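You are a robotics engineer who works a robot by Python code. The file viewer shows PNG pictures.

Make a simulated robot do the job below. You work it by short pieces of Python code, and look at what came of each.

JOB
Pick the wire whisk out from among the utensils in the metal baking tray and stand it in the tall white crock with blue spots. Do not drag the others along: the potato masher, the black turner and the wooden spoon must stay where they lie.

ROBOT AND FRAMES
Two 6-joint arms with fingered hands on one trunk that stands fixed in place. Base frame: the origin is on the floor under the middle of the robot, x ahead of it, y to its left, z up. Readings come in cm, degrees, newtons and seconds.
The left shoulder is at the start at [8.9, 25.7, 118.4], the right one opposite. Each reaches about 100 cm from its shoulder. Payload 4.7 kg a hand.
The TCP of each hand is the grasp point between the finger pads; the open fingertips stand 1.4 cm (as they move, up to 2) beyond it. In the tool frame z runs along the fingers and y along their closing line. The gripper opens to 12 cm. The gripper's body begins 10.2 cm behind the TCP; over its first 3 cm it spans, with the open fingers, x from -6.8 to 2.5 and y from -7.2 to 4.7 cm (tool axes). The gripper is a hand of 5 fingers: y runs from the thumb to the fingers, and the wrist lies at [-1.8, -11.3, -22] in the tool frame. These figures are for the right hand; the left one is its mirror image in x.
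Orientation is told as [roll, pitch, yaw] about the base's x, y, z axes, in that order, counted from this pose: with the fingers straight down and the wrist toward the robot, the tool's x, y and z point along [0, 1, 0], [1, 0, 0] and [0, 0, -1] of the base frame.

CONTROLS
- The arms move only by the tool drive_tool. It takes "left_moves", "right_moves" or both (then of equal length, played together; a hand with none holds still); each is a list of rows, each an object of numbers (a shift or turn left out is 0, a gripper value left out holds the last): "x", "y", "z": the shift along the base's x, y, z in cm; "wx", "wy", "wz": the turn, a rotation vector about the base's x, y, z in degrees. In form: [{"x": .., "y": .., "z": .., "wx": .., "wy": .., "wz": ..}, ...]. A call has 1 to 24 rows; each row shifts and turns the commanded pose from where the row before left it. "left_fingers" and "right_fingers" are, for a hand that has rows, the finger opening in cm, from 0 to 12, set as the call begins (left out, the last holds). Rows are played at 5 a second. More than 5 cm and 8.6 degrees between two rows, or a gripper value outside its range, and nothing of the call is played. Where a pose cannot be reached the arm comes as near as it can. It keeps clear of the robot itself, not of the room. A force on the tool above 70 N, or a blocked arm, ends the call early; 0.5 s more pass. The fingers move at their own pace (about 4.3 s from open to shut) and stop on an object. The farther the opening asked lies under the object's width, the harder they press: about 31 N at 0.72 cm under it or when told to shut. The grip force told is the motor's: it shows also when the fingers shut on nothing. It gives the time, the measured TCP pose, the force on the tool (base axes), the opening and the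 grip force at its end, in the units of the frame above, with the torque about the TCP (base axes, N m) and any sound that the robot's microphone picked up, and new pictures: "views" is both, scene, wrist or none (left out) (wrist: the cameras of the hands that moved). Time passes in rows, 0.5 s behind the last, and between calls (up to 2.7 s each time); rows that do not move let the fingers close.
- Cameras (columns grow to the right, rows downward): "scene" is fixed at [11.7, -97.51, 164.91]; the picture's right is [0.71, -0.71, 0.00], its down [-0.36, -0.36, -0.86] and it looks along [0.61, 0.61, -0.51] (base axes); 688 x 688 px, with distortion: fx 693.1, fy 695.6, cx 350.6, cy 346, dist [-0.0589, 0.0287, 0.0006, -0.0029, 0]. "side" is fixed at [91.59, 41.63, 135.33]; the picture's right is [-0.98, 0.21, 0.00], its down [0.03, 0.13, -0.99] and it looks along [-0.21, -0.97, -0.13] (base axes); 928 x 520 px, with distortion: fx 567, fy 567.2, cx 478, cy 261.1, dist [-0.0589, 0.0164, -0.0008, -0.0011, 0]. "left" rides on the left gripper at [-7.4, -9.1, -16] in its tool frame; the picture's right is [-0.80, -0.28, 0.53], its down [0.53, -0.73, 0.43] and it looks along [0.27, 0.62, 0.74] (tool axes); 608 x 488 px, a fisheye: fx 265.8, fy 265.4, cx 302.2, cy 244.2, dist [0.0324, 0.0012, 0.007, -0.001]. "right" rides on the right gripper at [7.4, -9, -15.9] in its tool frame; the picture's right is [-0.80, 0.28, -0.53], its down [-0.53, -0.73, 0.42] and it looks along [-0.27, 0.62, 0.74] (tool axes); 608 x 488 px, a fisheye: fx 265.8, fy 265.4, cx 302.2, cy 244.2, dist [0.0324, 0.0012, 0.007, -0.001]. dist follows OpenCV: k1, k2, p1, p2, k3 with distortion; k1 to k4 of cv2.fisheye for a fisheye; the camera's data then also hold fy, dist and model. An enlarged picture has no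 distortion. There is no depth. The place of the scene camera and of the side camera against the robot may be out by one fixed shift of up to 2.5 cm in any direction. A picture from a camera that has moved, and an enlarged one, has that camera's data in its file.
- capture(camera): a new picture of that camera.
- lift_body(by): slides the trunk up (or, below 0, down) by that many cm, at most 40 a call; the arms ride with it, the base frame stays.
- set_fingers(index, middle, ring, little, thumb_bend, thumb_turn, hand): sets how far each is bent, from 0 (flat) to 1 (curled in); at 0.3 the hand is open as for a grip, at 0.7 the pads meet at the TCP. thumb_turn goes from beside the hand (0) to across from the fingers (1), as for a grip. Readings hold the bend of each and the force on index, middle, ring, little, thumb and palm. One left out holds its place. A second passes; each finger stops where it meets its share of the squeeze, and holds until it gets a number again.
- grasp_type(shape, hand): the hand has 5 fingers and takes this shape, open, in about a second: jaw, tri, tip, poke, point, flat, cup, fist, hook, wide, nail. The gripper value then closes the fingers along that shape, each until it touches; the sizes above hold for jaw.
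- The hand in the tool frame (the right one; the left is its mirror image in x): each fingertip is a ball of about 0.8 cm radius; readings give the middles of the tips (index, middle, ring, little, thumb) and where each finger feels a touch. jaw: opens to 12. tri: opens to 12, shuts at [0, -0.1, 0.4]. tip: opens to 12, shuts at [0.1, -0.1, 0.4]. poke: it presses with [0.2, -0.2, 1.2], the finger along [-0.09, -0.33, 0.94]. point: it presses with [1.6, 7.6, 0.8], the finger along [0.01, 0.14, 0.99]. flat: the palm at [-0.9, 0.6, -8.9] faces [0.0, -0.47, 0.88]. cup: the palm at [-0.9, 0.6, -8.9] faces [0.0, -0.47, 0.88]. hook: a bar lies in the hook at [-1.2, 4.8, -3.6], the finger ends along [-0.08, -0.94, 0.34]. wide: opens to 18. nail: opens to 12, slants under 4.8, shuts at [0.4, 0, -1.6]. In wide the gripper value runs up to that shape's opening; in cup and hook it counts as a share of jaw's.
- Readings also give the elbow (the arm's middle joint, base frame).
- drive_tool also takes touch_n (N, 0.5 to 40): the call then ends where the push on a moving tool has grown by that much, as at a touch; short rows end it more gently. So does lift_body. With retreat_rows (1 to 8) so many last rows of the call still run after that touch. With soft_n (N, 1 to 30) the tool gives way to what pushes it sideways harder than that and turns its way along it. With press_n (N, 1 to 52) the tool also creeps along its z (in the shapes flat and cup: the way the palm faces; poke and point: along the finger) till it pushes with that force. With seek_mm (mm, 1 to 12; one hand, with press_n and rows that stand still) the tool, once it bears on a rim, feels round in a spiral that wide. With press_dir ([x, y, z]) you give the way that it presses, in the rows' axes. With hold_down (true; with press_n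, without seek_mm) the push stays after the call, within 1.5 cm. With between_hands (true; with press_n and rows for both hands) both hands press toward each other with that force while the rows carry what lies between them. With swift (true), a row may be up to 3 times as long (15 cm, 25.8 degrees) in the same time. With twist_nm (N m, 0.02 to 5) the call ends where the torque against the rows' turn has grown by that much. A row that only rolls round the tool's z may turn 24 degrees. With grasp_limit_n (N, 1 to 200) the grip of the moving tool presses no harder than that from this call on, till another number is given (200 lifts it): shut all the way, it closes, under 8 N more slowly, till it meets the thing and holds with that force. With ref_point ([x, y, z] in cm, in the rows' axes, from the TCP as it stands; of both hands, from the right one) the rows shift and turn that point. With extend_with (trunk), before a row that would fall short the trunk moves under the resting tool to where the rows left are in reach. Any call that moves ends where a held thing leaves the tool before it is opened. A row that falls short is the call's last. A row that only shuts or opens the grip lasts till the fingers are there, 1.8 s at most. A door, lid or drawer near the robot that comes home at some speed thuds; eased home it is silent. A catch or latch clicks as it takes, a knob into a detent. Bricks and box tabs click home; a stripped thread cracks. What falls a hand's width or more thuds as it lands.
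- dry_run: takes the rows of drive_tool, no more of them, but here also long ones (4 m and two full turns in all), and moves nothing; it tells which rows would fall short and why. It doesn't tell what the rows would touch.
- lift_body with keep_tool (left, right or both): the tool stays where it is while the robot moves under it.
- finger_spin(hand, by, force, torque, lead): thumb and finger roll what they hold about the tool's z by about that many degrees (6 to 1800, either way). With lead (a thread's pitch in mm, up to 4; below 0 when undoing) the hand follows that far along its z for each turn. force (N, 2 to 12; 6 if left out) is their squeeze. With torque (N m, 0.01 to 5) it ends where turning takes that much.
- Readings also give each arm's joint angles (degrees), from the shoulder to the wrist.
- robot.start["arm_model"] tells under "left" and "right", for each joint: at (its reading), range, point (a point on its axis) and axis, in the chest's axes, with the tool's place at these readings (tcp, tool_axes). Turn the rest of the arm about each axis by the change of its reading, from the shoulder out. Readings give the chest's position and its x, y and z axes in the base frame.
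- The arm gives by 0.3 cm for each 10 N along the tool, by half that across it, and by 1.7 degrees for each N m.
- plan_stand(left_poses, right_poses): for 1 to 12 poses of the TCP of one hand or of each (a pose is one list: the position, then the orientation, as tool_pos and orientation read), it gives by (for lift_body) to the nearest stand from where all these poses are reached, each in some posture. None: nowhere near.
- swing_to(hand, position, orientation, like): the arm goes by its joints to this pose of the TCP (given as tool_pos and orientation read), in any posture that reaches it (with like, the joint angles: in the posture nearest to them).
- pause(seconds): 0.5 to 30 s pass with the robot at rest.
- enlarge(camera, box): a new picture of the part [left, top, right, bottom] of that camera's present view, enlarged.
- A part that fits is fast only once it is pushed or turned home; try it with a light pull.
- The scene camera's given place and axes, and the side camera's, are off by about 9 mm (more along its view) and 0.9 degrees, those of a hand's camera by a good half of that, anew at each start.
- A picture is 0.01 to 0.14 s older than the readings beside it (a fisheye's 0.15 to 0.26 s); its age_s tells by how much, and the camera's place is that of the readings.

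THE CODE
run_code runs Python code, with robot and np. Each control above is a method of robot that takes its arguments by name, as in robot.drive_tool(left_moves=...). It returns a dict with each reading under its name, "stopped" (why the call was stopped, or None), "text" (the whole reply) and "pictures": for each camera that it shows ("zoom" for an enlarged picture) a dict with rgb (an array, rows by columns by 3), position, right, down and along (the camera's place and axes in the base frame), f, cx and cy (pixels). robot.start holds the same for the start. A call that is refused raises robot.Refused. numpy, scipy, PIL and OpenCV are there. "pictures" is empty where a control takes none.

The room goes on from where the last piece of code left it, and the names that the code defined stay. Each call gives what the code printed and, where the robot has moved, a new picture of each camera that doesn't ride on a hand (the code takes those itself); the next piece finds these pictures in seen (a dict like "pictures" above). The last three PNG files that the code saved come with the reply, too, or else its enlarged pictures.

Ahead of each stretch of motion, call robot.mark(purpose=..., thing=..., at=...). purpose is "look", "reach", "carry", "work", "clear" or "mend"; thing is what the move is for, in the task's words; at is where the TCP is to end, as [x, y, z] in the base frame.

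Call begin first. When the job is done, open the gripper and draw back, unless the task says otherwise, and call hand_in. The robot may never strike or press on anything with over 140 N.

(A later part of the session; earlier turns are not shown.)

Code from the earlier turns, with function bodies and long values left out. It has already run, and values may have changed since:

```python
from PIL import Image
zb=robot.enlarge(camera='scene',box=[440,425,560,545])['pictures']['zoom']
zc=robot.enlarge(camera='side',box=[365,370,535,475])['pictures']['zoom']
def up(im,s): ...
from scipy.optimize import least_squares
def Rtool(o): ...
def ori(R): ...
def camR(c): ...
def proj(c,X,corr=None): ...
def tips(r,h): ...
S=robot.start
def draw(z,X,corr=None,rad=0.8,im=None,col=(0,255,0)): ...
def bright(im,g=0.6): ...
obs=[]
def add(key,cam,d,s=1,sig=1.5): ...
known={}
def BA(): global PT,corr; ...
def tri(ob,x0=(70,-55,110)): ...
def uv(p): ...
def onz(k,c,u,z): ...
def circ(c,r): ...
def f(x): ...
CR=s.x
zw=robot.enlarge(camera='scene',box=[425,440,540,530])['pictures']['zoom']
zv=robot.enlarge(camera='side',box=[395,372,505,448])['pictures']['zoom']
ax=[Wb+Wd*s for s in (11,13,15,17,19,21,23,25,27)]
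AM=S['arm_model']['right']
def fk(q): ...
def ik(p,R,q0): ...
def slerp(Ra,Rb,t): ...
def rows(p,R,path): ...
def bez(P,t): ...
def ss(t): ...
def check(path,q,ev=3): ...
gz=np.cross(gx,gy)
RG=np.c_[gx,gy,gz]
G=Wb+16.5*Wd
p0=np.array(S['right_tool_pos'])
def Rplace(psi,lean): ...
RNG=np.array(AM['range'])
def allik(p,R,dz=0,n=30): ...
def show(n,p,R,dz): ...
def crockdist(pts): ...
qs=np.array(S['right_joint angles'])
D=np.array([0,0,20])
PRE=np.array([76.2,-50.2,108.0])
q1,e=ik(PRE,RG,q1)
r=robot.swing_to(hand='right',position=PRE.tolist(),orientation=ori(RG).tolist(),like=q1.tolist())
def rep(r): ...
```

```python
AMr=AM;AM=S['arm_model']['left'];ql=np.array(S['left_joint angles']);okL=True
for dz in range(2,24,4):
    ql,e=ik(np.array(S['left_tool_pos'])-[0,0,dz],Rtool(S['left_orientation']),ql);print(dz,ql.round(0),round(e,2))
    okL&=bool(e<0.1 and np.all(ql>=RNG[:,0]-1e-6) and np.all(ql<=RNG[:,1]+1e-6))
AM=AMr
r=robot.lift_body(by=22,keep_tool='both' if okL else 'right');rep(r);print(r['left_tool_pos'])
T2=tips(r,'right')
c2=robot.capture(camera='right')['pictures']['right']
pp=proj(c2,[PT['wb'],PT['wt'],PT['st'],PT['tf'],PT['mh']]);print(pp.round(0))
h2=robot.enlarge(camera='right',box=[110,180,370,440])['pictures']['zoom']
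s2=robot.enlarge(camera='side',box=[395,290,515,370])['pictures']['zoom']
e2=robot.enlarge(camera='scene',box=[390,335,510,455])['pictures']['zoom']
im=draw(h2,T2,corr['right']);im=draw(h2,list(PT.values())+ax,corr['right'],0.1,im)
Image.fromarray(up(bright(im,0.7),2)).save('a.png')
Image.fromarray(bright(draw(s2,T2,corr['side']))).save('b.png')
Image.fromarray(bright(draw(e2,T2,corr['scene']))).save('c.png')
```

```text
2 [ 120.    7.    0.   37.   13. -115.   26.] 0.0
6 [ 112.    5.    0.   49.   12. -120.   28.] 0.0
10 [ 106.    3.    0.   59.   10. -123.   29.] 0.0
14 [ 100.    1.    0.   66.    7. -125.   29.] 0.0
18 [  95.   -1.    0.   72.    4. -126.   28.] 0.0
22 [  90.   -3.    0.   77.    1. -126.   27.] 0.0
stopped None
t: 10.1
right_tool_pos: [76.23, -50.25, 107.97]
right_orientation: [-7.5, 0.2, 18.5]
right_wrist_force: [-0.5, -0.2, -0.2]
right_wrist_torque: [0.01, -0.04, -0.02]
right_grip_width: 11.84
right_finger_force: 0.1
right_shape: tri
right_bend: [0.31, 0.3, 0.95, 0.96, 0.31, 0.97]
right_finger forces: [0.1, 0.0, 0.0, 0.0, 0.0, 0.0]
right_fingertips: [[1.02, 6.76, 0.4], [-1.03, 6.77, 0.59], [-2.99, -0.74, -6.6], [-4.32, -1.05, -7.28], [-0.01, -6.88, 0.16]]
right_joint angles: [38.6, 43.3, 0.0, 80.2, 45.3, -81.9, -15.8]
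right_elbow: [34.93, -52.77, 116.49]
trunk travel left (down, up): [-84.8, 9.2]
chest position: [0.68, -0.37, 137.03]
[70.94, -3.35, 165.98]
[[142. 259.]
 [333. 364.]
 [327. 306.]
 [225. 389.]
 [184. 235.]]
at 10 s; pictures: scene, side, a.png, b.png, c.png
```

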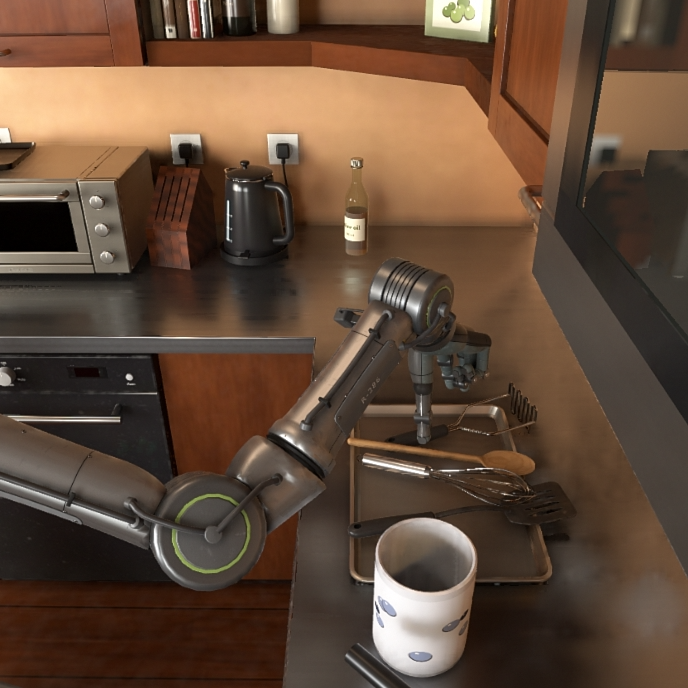

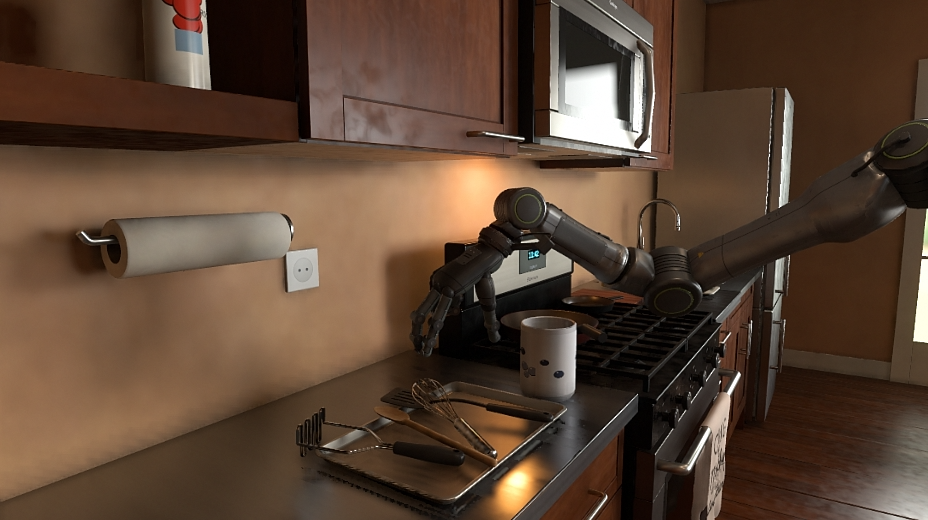

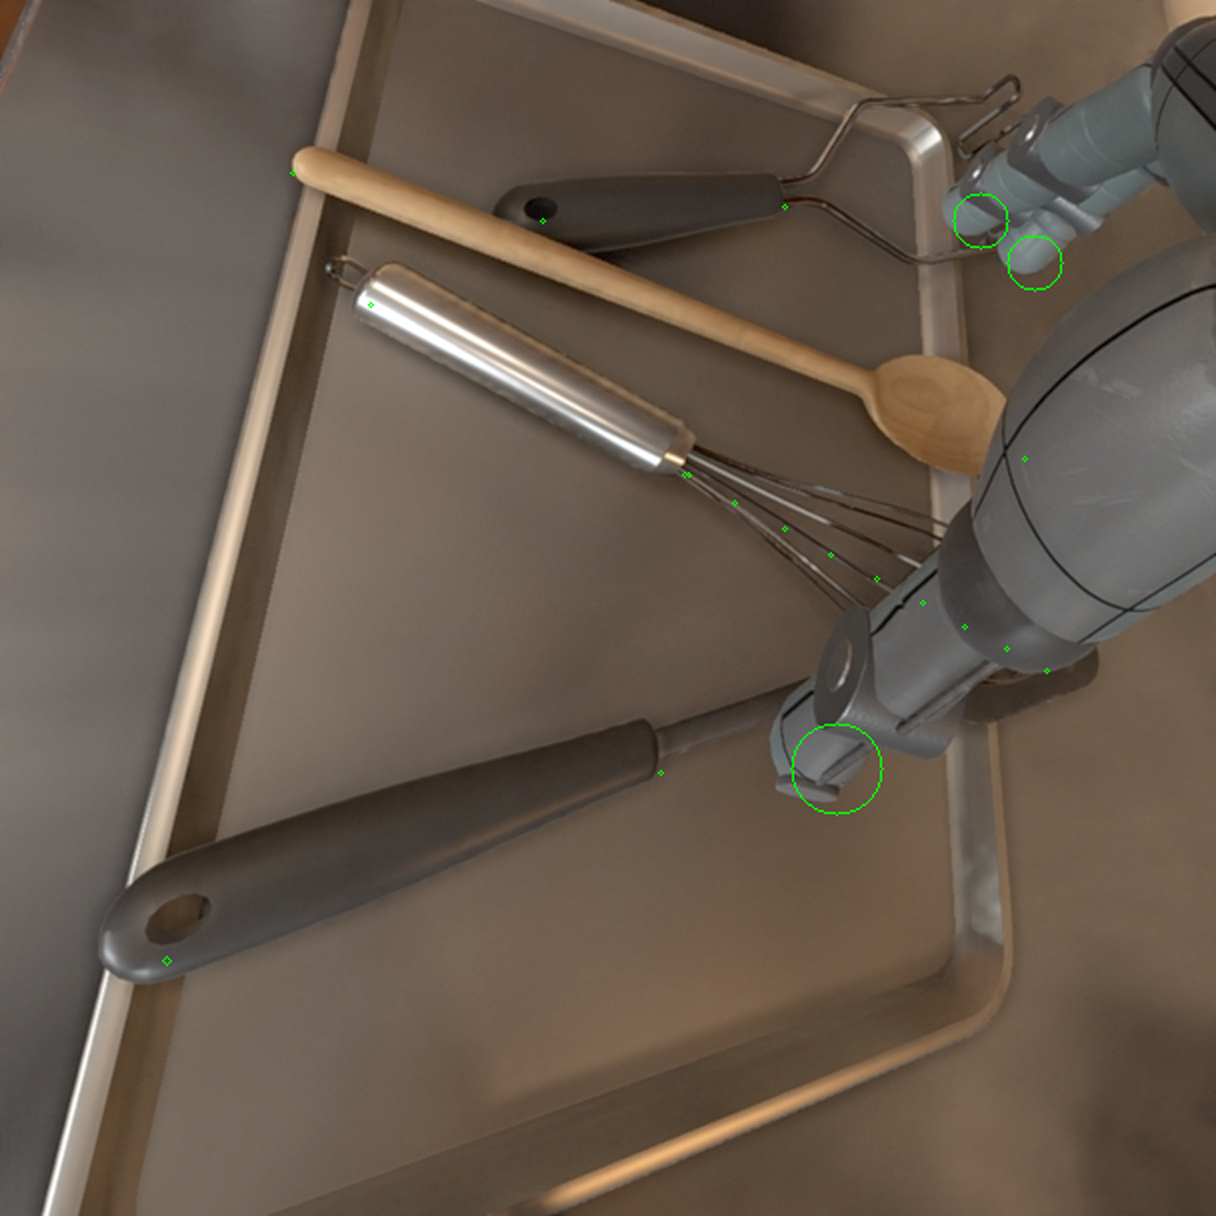

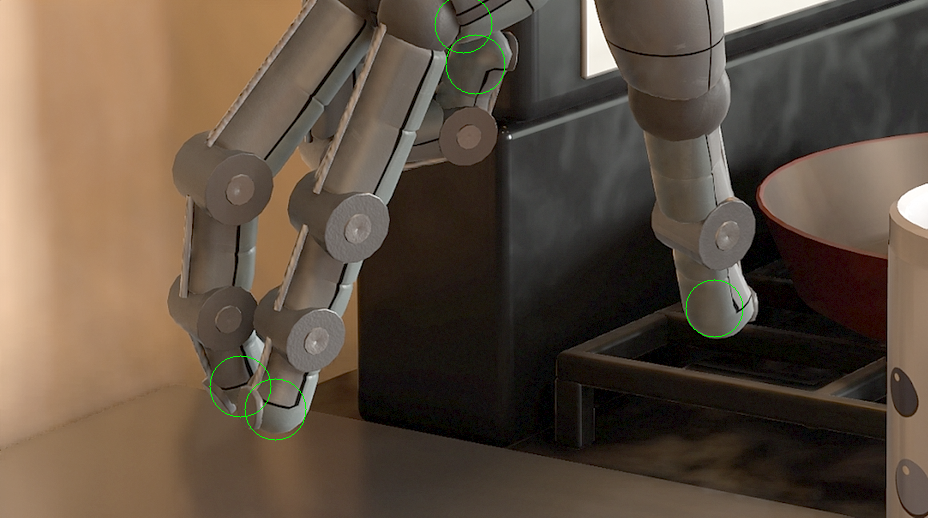

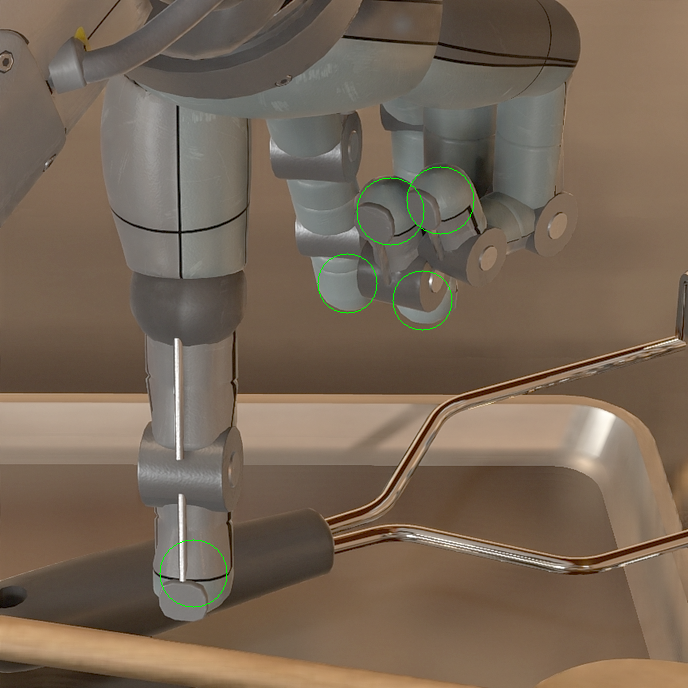

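```python
for i,n in enumerate('imrlt'): known['B'+n]=T2[i]
add('right',h2,dict(th=(178,918),mh=(540,209),wb=(370,289),wf=(687,456),se=(293,162),tf=(658,745),mf=(781,193)),2,1.0)
add('right',h2,dict(Bi=(970,208),Bm=(1027,248),Bt=(815,752)),2,2.0)
add('side',s2,dict(Bt=(713,307),Bi=(281,402)),1,3)
add('scene',e2,dict(Bt=(190,572),Bi=(346,281),Bm=(422,296)),1,3)
add('right',h2,dict(sn=(868,384)),2,2);add('scene',zw,dict(sn=(668/2,228/2+80)),1,5);add('side',zv,dict(sn=(262,512)),1.5,6)
obs=[(n,k,c,u,s*(2.5 if (n[0]=='L' or k=='left') else 1)) for n,k,c,u,s in obs]
BA()
Wb=PT['wb'];Wd=PT['wt']-Wb;Wd/=np.linalg.norm(Wd);print(Wd,(PT['wf']-Wb)/np.linalg.norm(PT['wf']-Wb))
ax=[Wb+Wd*s for s in (13,15,17,19,21,23,25)]
s=least_squares(f,CR);print(s.x,np.round(s.fun,1)); CR=s.x
tj,e=tri([('scene',zb,(400,480)),('side',zv,(490/1.5,310/1.5))]);print('turner joint',tj,e)
im=draw(h2,T2,corr['right']);im=draw(h2,list(PT.values())+ax,corr['right'],0.1,im)
Image.fromarray(up(bright(im,0.7),2)).save('a.png')
gx=-Wd;gy=np.cross([0,0,-1],gx);gy/=np.linalg.norm(gy);gz=np.cross(gx,gy);RG=np.c_[gx,gy,gz]
def dl(p,a,b):
    d=(b-a)[:2];d/=np.linalg.norm(d);v=(p-a)[:2];return round(abs(d[0]*v[1]-d[1]*v[0]),2)
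for sg in(15.5,16,16.5):
  G=Wb+sg*Wd
  for w in(5.0,5.6):
    k=w/2+0.85
    print(sg,w,G.round(2),'thumb-turner',dl(G-k*gy,PT['tf'],tj),'index-spoon',dl(G+k*gy+gx,PT['se'],PT['sn']),'mid',dl(G+k*gy-gx,PT['se'],PT['sn']))
```

```text
{'scene': array([-0.68, -0.38,  0.03,  0.53,  0.01,  0.2 ]), 'side': array([-0.96,  1.32, -0.47, -0.13,  0.26, -0.37]), 'left': array([ 0.08, -0.13,  0.35,  0.03,  0.57,  0.01]), 'right': array([ 0.56,  0.57, -1.08, -0.46,  0.94,  0.26])}
cc [95.36 -2.5  91.4 ]
mf [ 88.46 -43.07  93.48]
mh [ 79.13 -38.64  93.98]
se [ 74.   -33.73  93.76]
sn [ 85.64 -51.85  93.7 ]
st [ 90.26 -59.06  93.86]
tf [ 70.78 -54.66  94.07]
th [ 61.48 -48.47  94.25]
wb [ 73.47 -38.07  92.97]
wf [ 77.22 -48.59  94.36]
wt [ 82.12 -63.58  96.46]
[('tf', 'right', [-1.6, -1.6]), ('mf', 'right', [-1.6, 0.4]), ('st', 'right', [0.6, -1.9]), ('wb', 'scene', [1.3, -0.2]), ('wf', 'scene', [0.0, -1.3]), ('st', 'side', [3.4, 0.5]), ('wt', 'side', [-1.3, -0.8]), ('Ri', 'right', [-0.7, -1.8]), ('Rm', 'right', [-1.6, -1.8]), ('Rr', 'right', [-0.9, -1.4]), ('mf', 'right', [0.2, 1.4]), ('Bt', 'right', [2.8, -2.4]), ('Bt', 'side', [1.9, -2.1]), ('sn', 'scene', [-1.4, -0.0])]
sd [0.10472786 0.090702   0.14633527]
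[ 0.31841323 -0.93920484  0.12848066] [ 0.33304609 -0.93477904  0.12356556]
[ 55.16186263 -65.14037852 106.41452098   5.57759351] [0.5 0.6 0.5 0.5 0.4 0.6 1.5 0.5 1.2 0.1 0.2 0.2 1. ]
turner joint [ 80.33373262 -61.22542558  93.18534914] 0.28778219484064715
15.5 5.0 [ 78.41 -52.62  94.96] thumb-turner 3.32 index-spoon 3.01 mid 3.49
15.5 5.6 [ 78.41 -52.62  94.96] thumb-turner 3.08 index-spoon 2.72 mid 3.2
16 5.0 [ 78.56 -53.09  95.02] thumb-turner 3.02 index-spoon 3.13 mid 3.61
16 5.6 [ 78.56 -53.09  95.02] thumb-turner 2.78 index-spoon 2.84 mid 3.32
16.5 5.0 [ 78.72 -53.56  95.09] thumb-turner 2.72 index-spoon 3.25 mid 3.73
16.5 5.6 [ 78.72 -53.56  95.09] thumb-turner 2.48 index-spoon 2.96 mid 3.44
at 10 s; pictures: a.png
```

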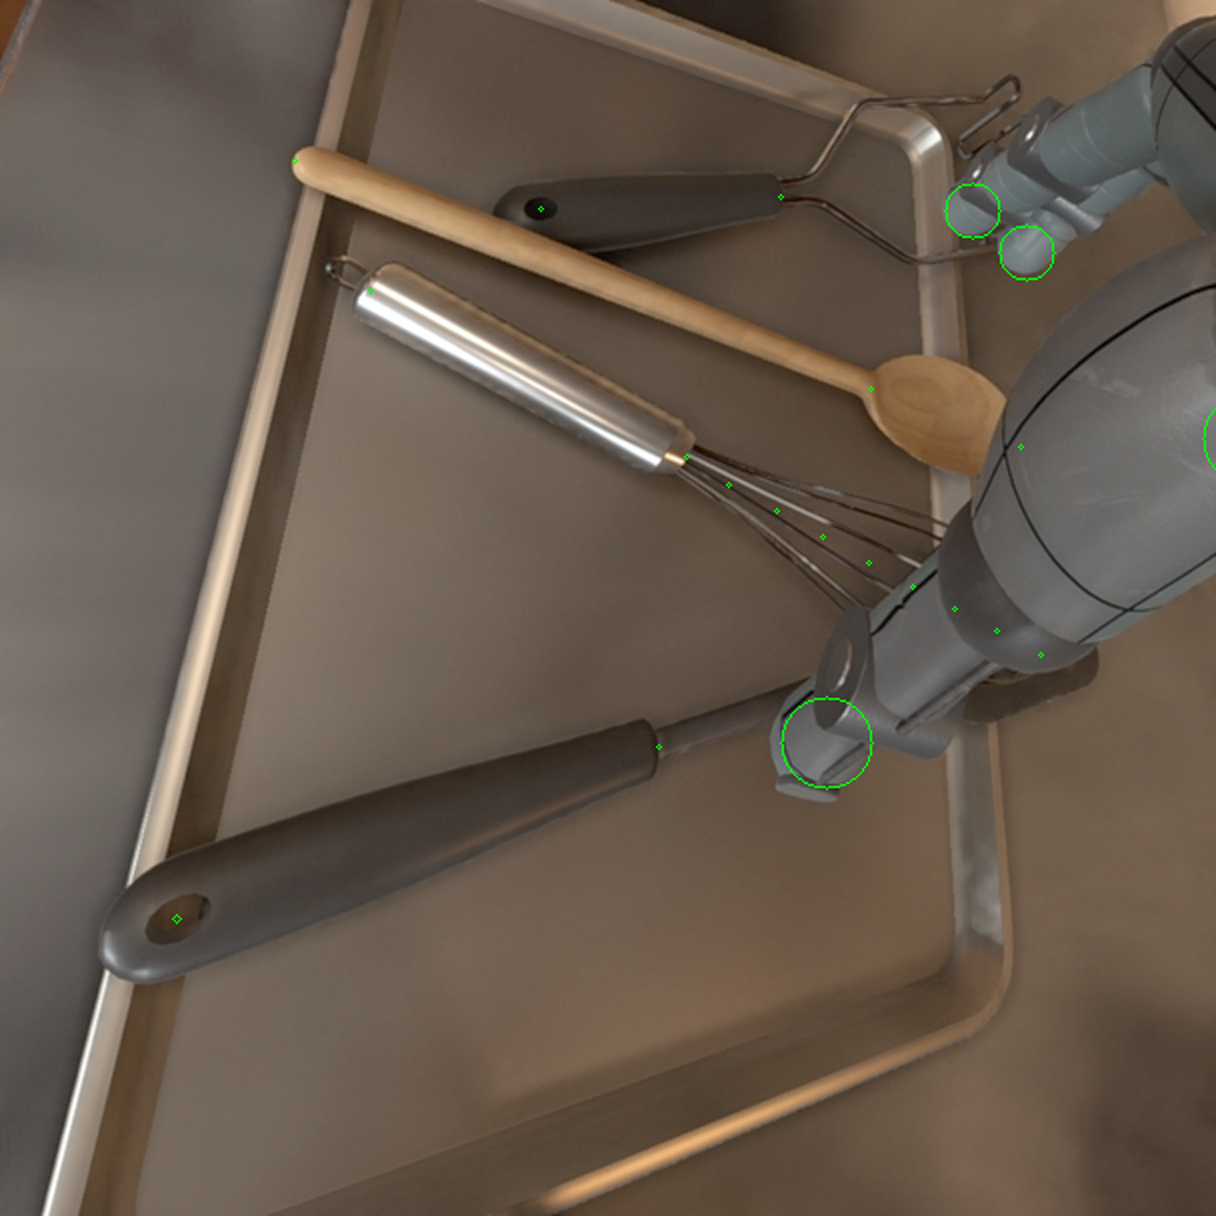

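```python
G=Wb+16.5*Wd-0.4*gz+0.1*gy
pc,Rc=np.array(r['right_tool_pos']),Rtool(r['right_orientation'])
N=14
path=[(bez([pc,G-6*gz,G],ss(i/N)),slerp(Rc,RG,ss(i/N))) for i in range(1,N+1)]
mv=rows(pc,Rc,path);d=robot.dry_run(right_moves=mv)['text'];print(d)
if 'fall short' not in d or 'no row' in d.lower():
    robot.mark(purpose='reach',thing='wire whisk',at=G.tolist())
    r=robot.drive_tool(right_moves=mv,right_fingers=5.6);rep(r);print(G,ori(RG))
    T3=tips(r,'right');print('tips rel. whisk',((T3-(Wb+16.5*Wd))@RG).round(2))
    h3=robot.enlarge(camera='right',box=[170,190,390,410])['pictures']['zoom']
    s3=robot.enlarge(camera='side',box=[385,360,525,460])['pictures']['zoom']
    e3=robot.enlarge(camera='scene',box=[410,410,540,540])['pictures']['zoom']
    Image.fromarray(up(bright(h3['rgb'],0.7),1.5)).save('a.png')
    Image.fromarray(bright(s3['rgb'])).save('b.png')
    Image.fromarray(bright(e3['rgb'])).save('c.png')
```

```text
max step 1.42 0.03
every row is in reach
right fingertips at the last pose, as now bent (base frame): [[84.9, -50.3, 95.0], [85.6, -52.2, 95.2], [78.7, -55.7, 102.4], [78.9, -56.9, 103.3], [72.3, -55.7, 95.3]]
stopped None
t: 13.2
right_tool_pos: [78.67, -53.45, 95.41]
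right_orientation: [-7.5, 0.1, 18.7]
right_wrist_force: [0.1, -0.6, 0.8]
right_wrist_torque: [0.01, -0.02, 0.0]
right_grip_width: 5.61
right_finger_force: 0.0
right_shape: tri
right_bend: [0.52, 0.51, 0.95, 0.96, 0.51, 1.0]
right_finger forces: [0.0, 0.0, 0.0, 0.0, 0.1, 0.1]
right_fingertips: [[0.97, 3.59, 0.52], [-1.03, 3.63, 0.49], [-2.99, -0.74, -6.6], [-4.32, -1.05, -7.28], [-0.06, -3.8, 0.33]]
right_joint angles: [37.3, 38.3, 0.0, 61.0, 44.4, -65.9, -29.1]
right_elbow: [35.2, -50.01, 113.5]
right joints allow a turn about the tool's z of: [130.0, -30.0]
trunk travel left (down, up): [-84.8, 9.2]
chest position: [0.7, -0.39, 137.02]
[ 78.80179054 -53.48166807  95.48314201] [-7.38180435  0.         18.72790549]
tips rel. whisk [[ 1.05  3.57  0.19]
 [-0.95  3.61  0.16]
 [-2.9  -0.74 -6.94]
 [-4.22 -1.05 -7.63]
 [ 0.02 -3.82 -0.01]]
at 13 s; pictures: scene, side, a.png, b.png, c.png
```

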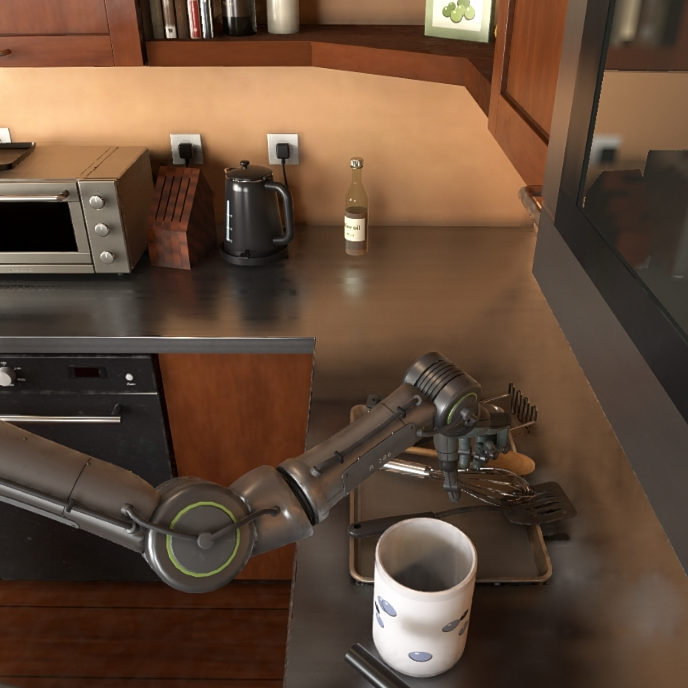

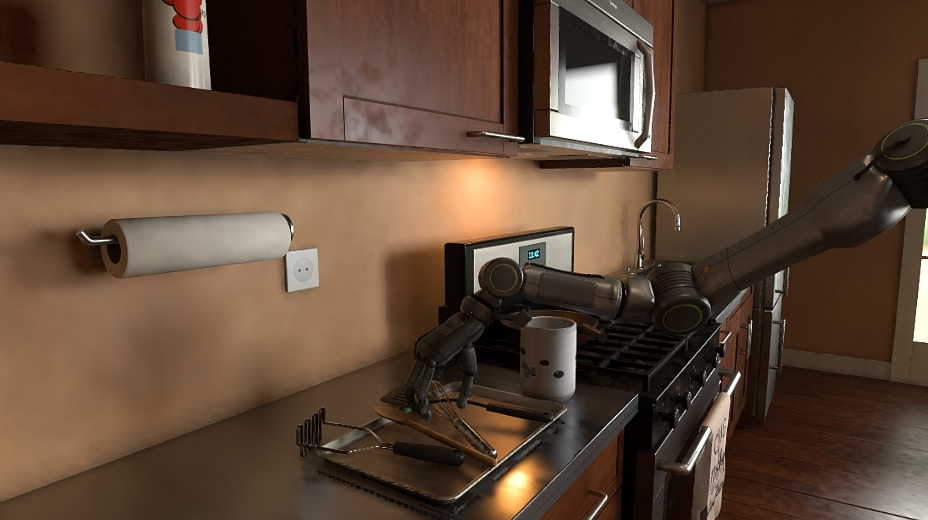

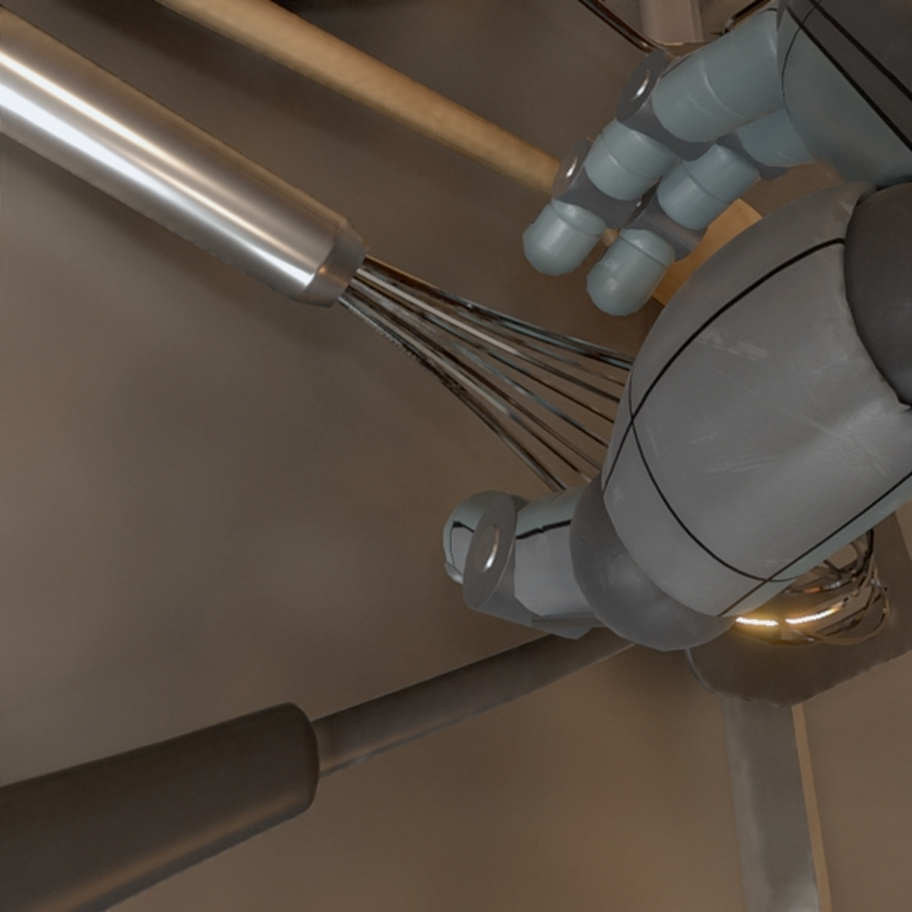

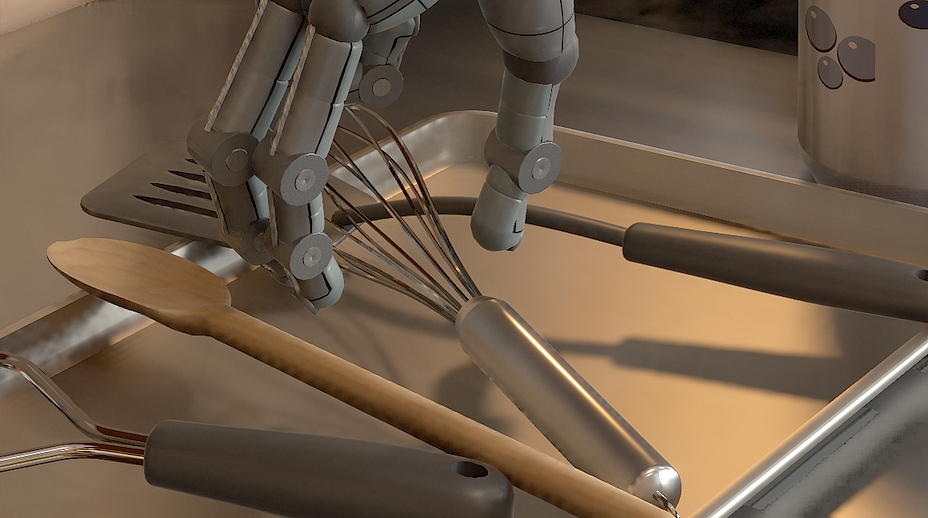

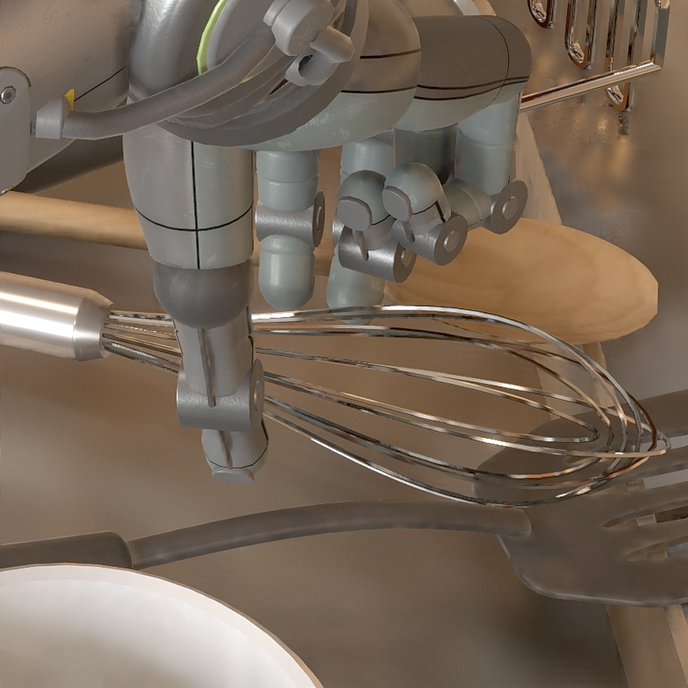

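```python
dv=0.45*gz
robot.mark(purpose='reach',thing='wire whisk',at=(np.array(r['right_tool_pos'])+dv).tolist())
r=robot.drive_tool(right_moves=[dict(x=dv[0]/2,y=dv[1]/2,z=dv[2]/2)]*2,right_fingers=4.9,grasp_limit_n=20);rep(r)
b=r['right_bend'];ft=np.array(r['right_fingertips'])
bi=b[0]+(ft[0,1]-2.5)/15.3;bm=b[1]+(ft[1,1]-3.08)/15.3;bt=b[4]+(-ft[4,1]-3.0)/15.0
print(bi,bm,bt)
r=robot.set_fingers(hand='right',index=float(bi),middle=float(bm),thumb_bend=float(bt));rep(r)
def looks(hb=[170,190,390,410],sb=[385,360,525,460],eb=[410,410,540,540]):
    global h3,s3,e3
    h3=robot.enlarge(camera='right',box=hb)['pictures']['zoom']
    s3=robot.enlarge(camera='side',box=sb)['pictures']['zoom']
    e3=robot.enlarge(camera='scene',box=eb)['pictures']['zoom']
    Image.fromarray(up(bright(h3['rgb'],0.7),1.5)).save('a.png')
    Image.fromarray(bright(s3['rgb'])).save('b.png')
    Image.fromarray(bright(e3['rgb'])).save('c.png')
looks()
```

```text
stopped None
t: 14.1
right_tool_pos: [78.83, -53.48, 95.21]
right_orientation: [-7.5, 0.1, 18.7]
right_wrist_force: [-0.3, -0.9, 0.1]
right_wrist_torque: [0.03, -0.01, 0.01]
right_grip_width: 4.67
right_finger_force: 0.1
right_shape: tri
right_bend: [0.55, 0.55, 0.96, 0.97, 0.55, 1.0]
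right_finger forces: [0.1, 0.0, 0.1, 0.0, 0.0, 0.1]
right_fingertips: [[1.02, 3.06, 0.4], [-0.91, 3.07, 0.42], [-2.95, -0.79, -6.69], [-4.35, -0.99, -7.42], [0.03, -2.8, 0.29]]
right_joint angles: [37.2, 38.2, 0.0, 60.4, 44.5, -65.4, -29.5]
right_elbow: [35.11, -50.03, 113.46]
right joints allow a turn about the tool's z of: [130.0, -30.0]
trunk travel left (down, up): [-84.8, 9.2]
chest position: [0.69, -0.39, 137.02]
0.5866013071895425 0.5493464052287582 0.5366666666666667
stopped None
t: 15.1
right_tool_pos: [78.84, -53.49, 95.22]
right_orientation: [-7.5, 0.1, 18.7]
right_wrist_force: [-0.5, 0.1, 0.4]
right_mean force: [-0.08, 0.0, -0.1]
right_wrist_torque: [0.03, 0.01, 0.0]
right_grip_width: 4.72
right_finger_force: 0.0
right_shape: fingers
right_bend: [0.58, 0.54, 0.95, 0.96, 0.52, 1.0]
right_finger forces: [0.0, 0.0, 0.0, 0.1, 0.0, 0.1]
right_fingertips: [[0.67, 2.68, 0.51], [-1.34, 3.26, 0.4], [-2.99, -0.85, -6.66], [-4.29, -1.02, -7.38], [-0.04, -3.45, 0.33]]
right_joint angles: [37.3, 38.2, 0.0, 60.4, 44.5, -65.4, -29.5]
right_elbow: [35.11, -50.03, 113.46]
trunk travel left (down, up): [-84.8, 9.2]
chest position: [0.7, -0.38, 137.02]
at 15 s; pictures: scene, side, a.png, b.png, c.png
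```

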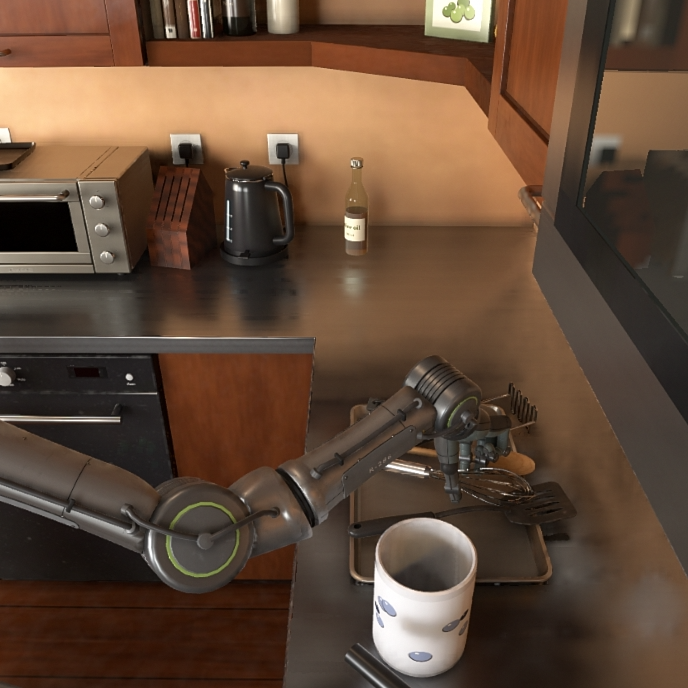

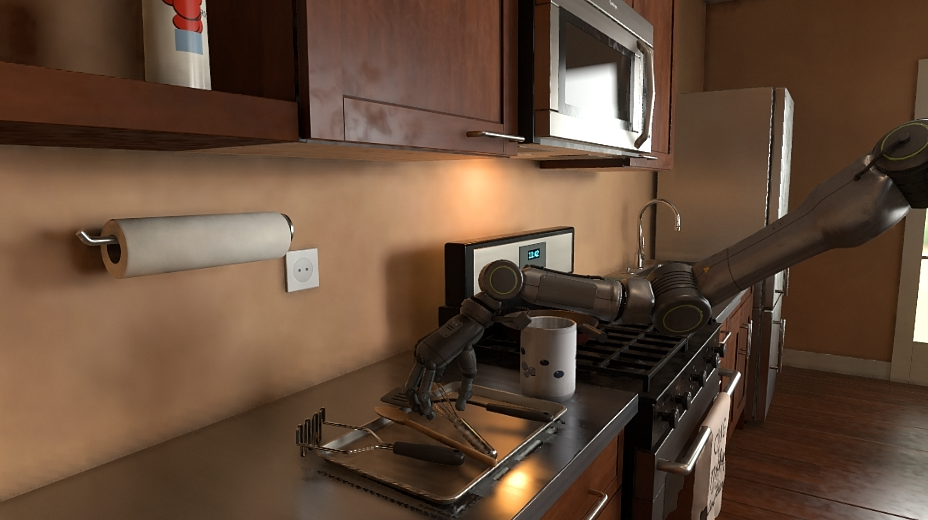

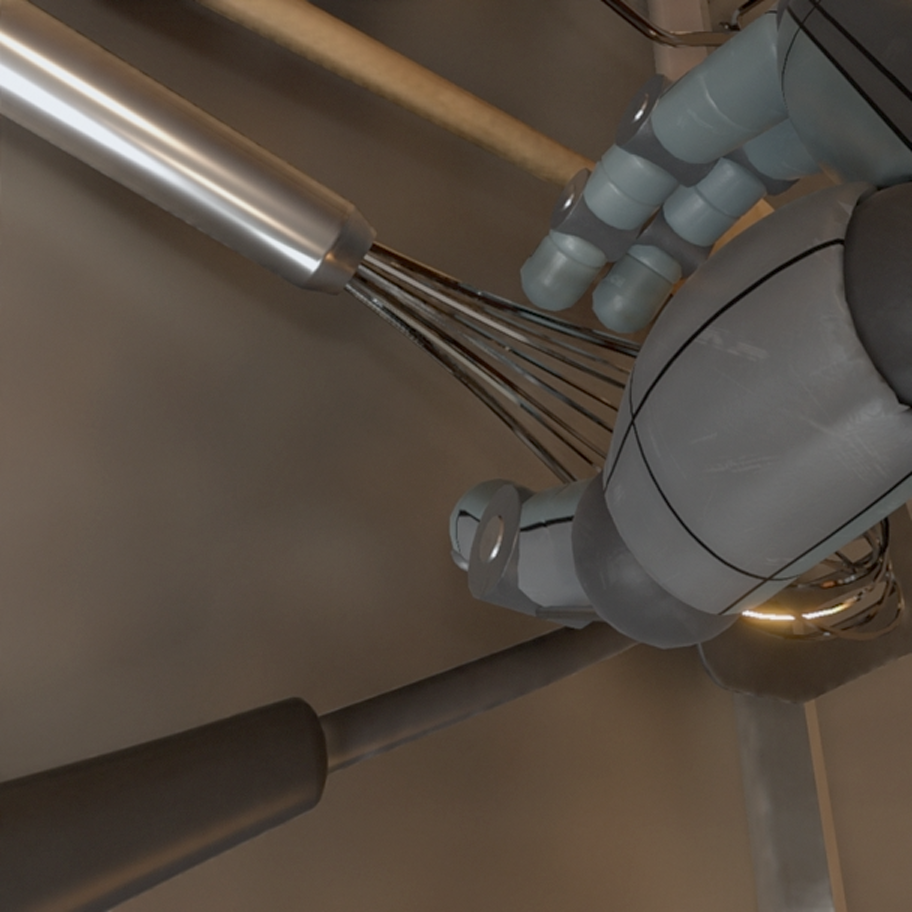

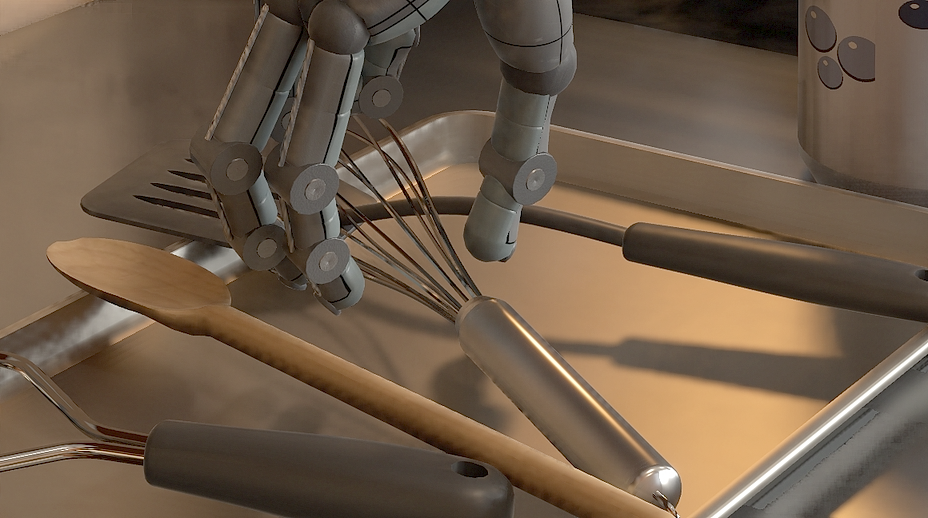

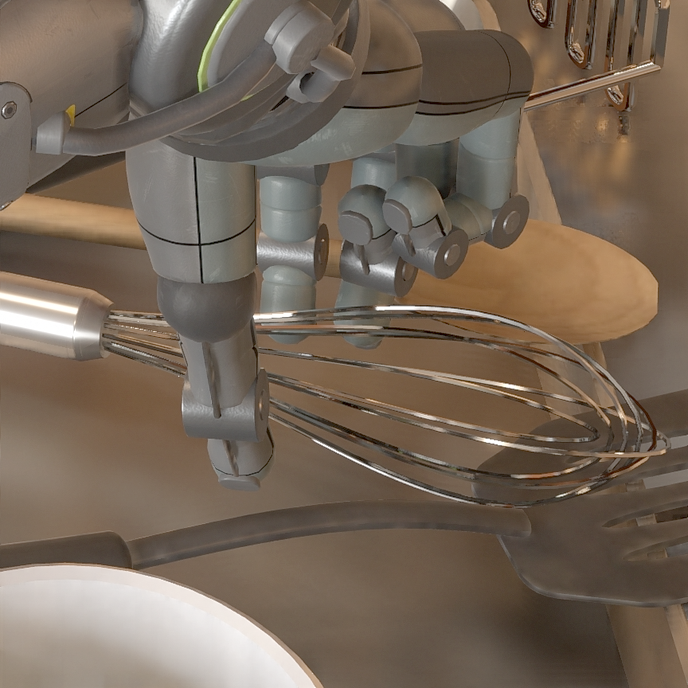

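```python
F0=np.array(r['right_mean force'])
r=robot.set_fingers(hand='right',index=0.65,middle=0.605,thumb_bend=0.635);rep(r)
looks(eb=[340,380,560,560])
```

```text
stopped None
t: 16.3
right_tool_pos: [78.83, -53.49, 95.2]
right_orientation: [-7.5, 0.1, 18.7]
right_wrist_force: [0.3, 0.0, -0.9]
right_mean force: [0.05, 0.07, 0.06]
right_wrist_torque: [0.01, -0.03, -0.03]
right_grip_width: 2.87
right_finger_force: 9.6
right_shape: fingers
right_bend: [0.6, 0.59, 0.95, 0.96, 0.64, 1.0]
right_finger forces: [3.7, 5.9, 0.0, 0.1, 9.6, 0.0]
right_fingertips: [[0.77, 2.3, 0.64], [-1.22, 2.36, 0.55], [-2.99, -0.85, -6.66], [-4.29, -1.02, -7.38], [0.18, -2.22, 0.49]]
right_touch: [[0.73, 1.6, 0.36], [-1.37, 1.8, 0.38], -, -, [0.0, -1.6, 0.07]]
right_joint angles: [37.2, 38.2, 0.0, 60.4, 44.5, -65.4, -29.5]
right_elbow: [35.11, -50.03, 113.46]
trunk travel left (down, up): [-84.8, 9.2]
chest position: [0.7, -0.39, 137.02]
at 16 s; pictures: scene, side, a.png, b.png, c.png
```

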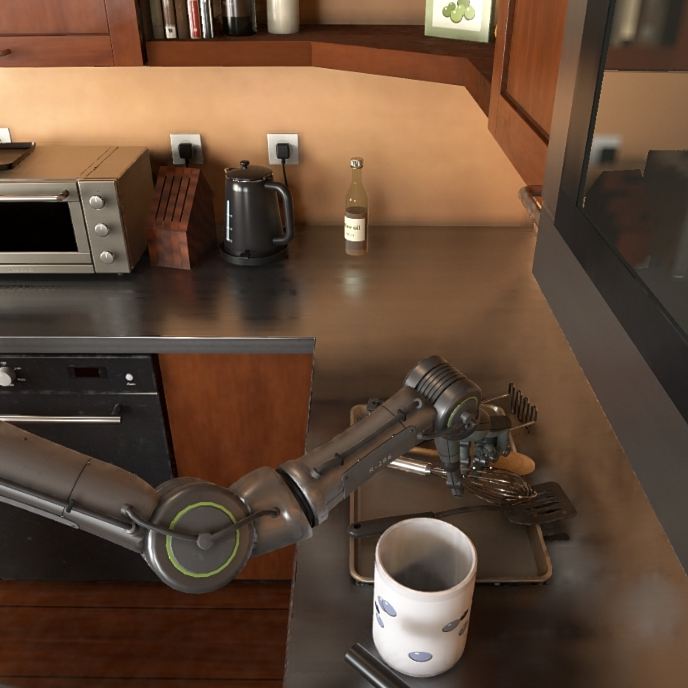

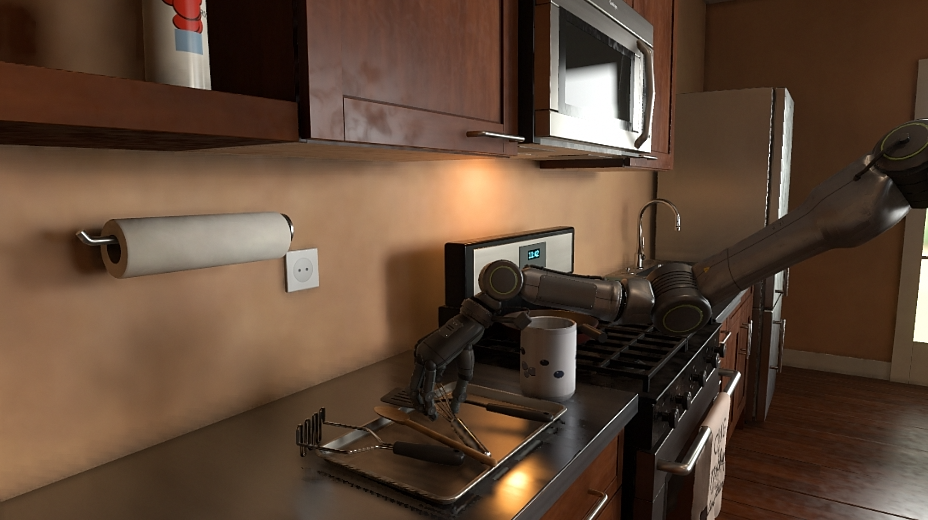

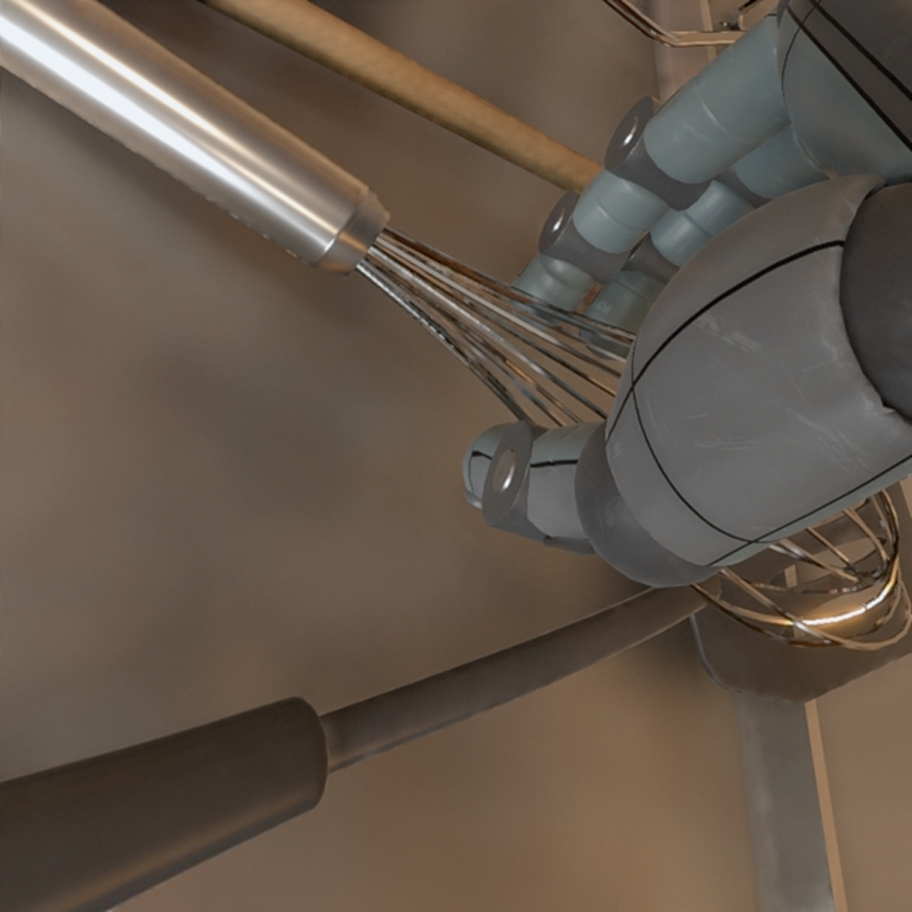

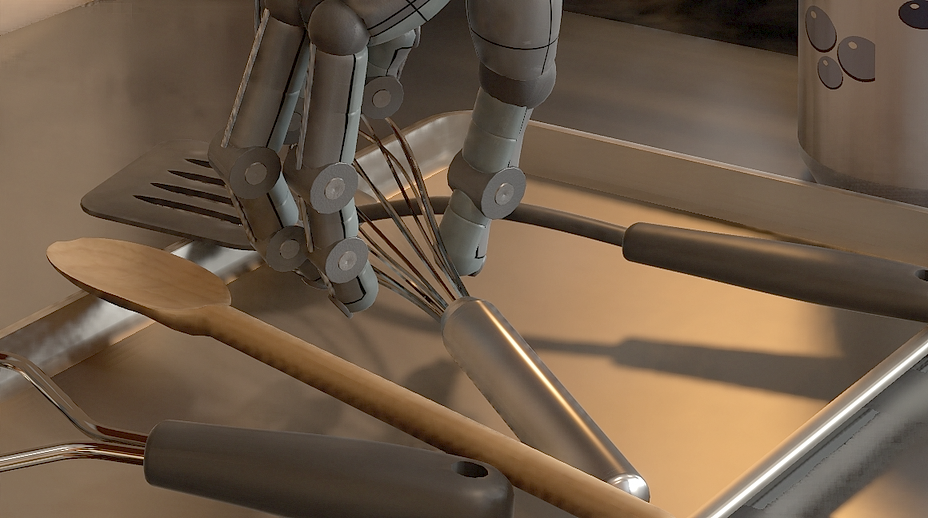

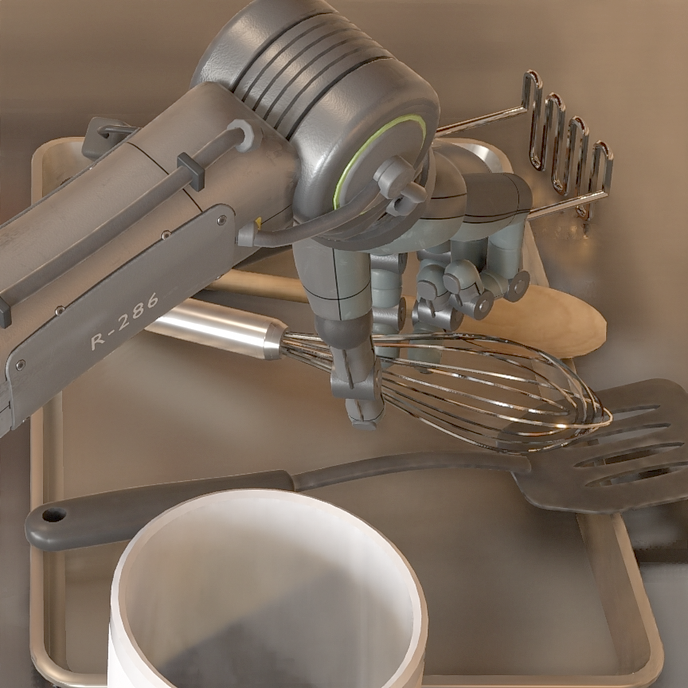

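```python
c=robot.capture(camera='right')['pictures']['right']
u=proj(c,PT['wb'],corr['right'])[0];print(u)
hb=robot.enlarge(camera='right',box=[int(u[0]-60),int(u[1]-70),int(u[0]+110),int(u[1]+70)])['pictures']['zoom']
zc2=robot.enlarge(camera='side',box=[365,370,535,475])['pictures']['zoom']
Image.fromarray(up(bright(draw(hb,[PT['wb'],PT['se'],PT['mh']],corr['right'],0.1),0.7),1.5)).save('a.png')
Image.fromarray(bright(np.vstack([zc['rgb'],zc2['rgb']]))).save('b.png')
```

```text
[120.60605254 174.19659121]
at 16 s; pictures: a.png, b.png
```

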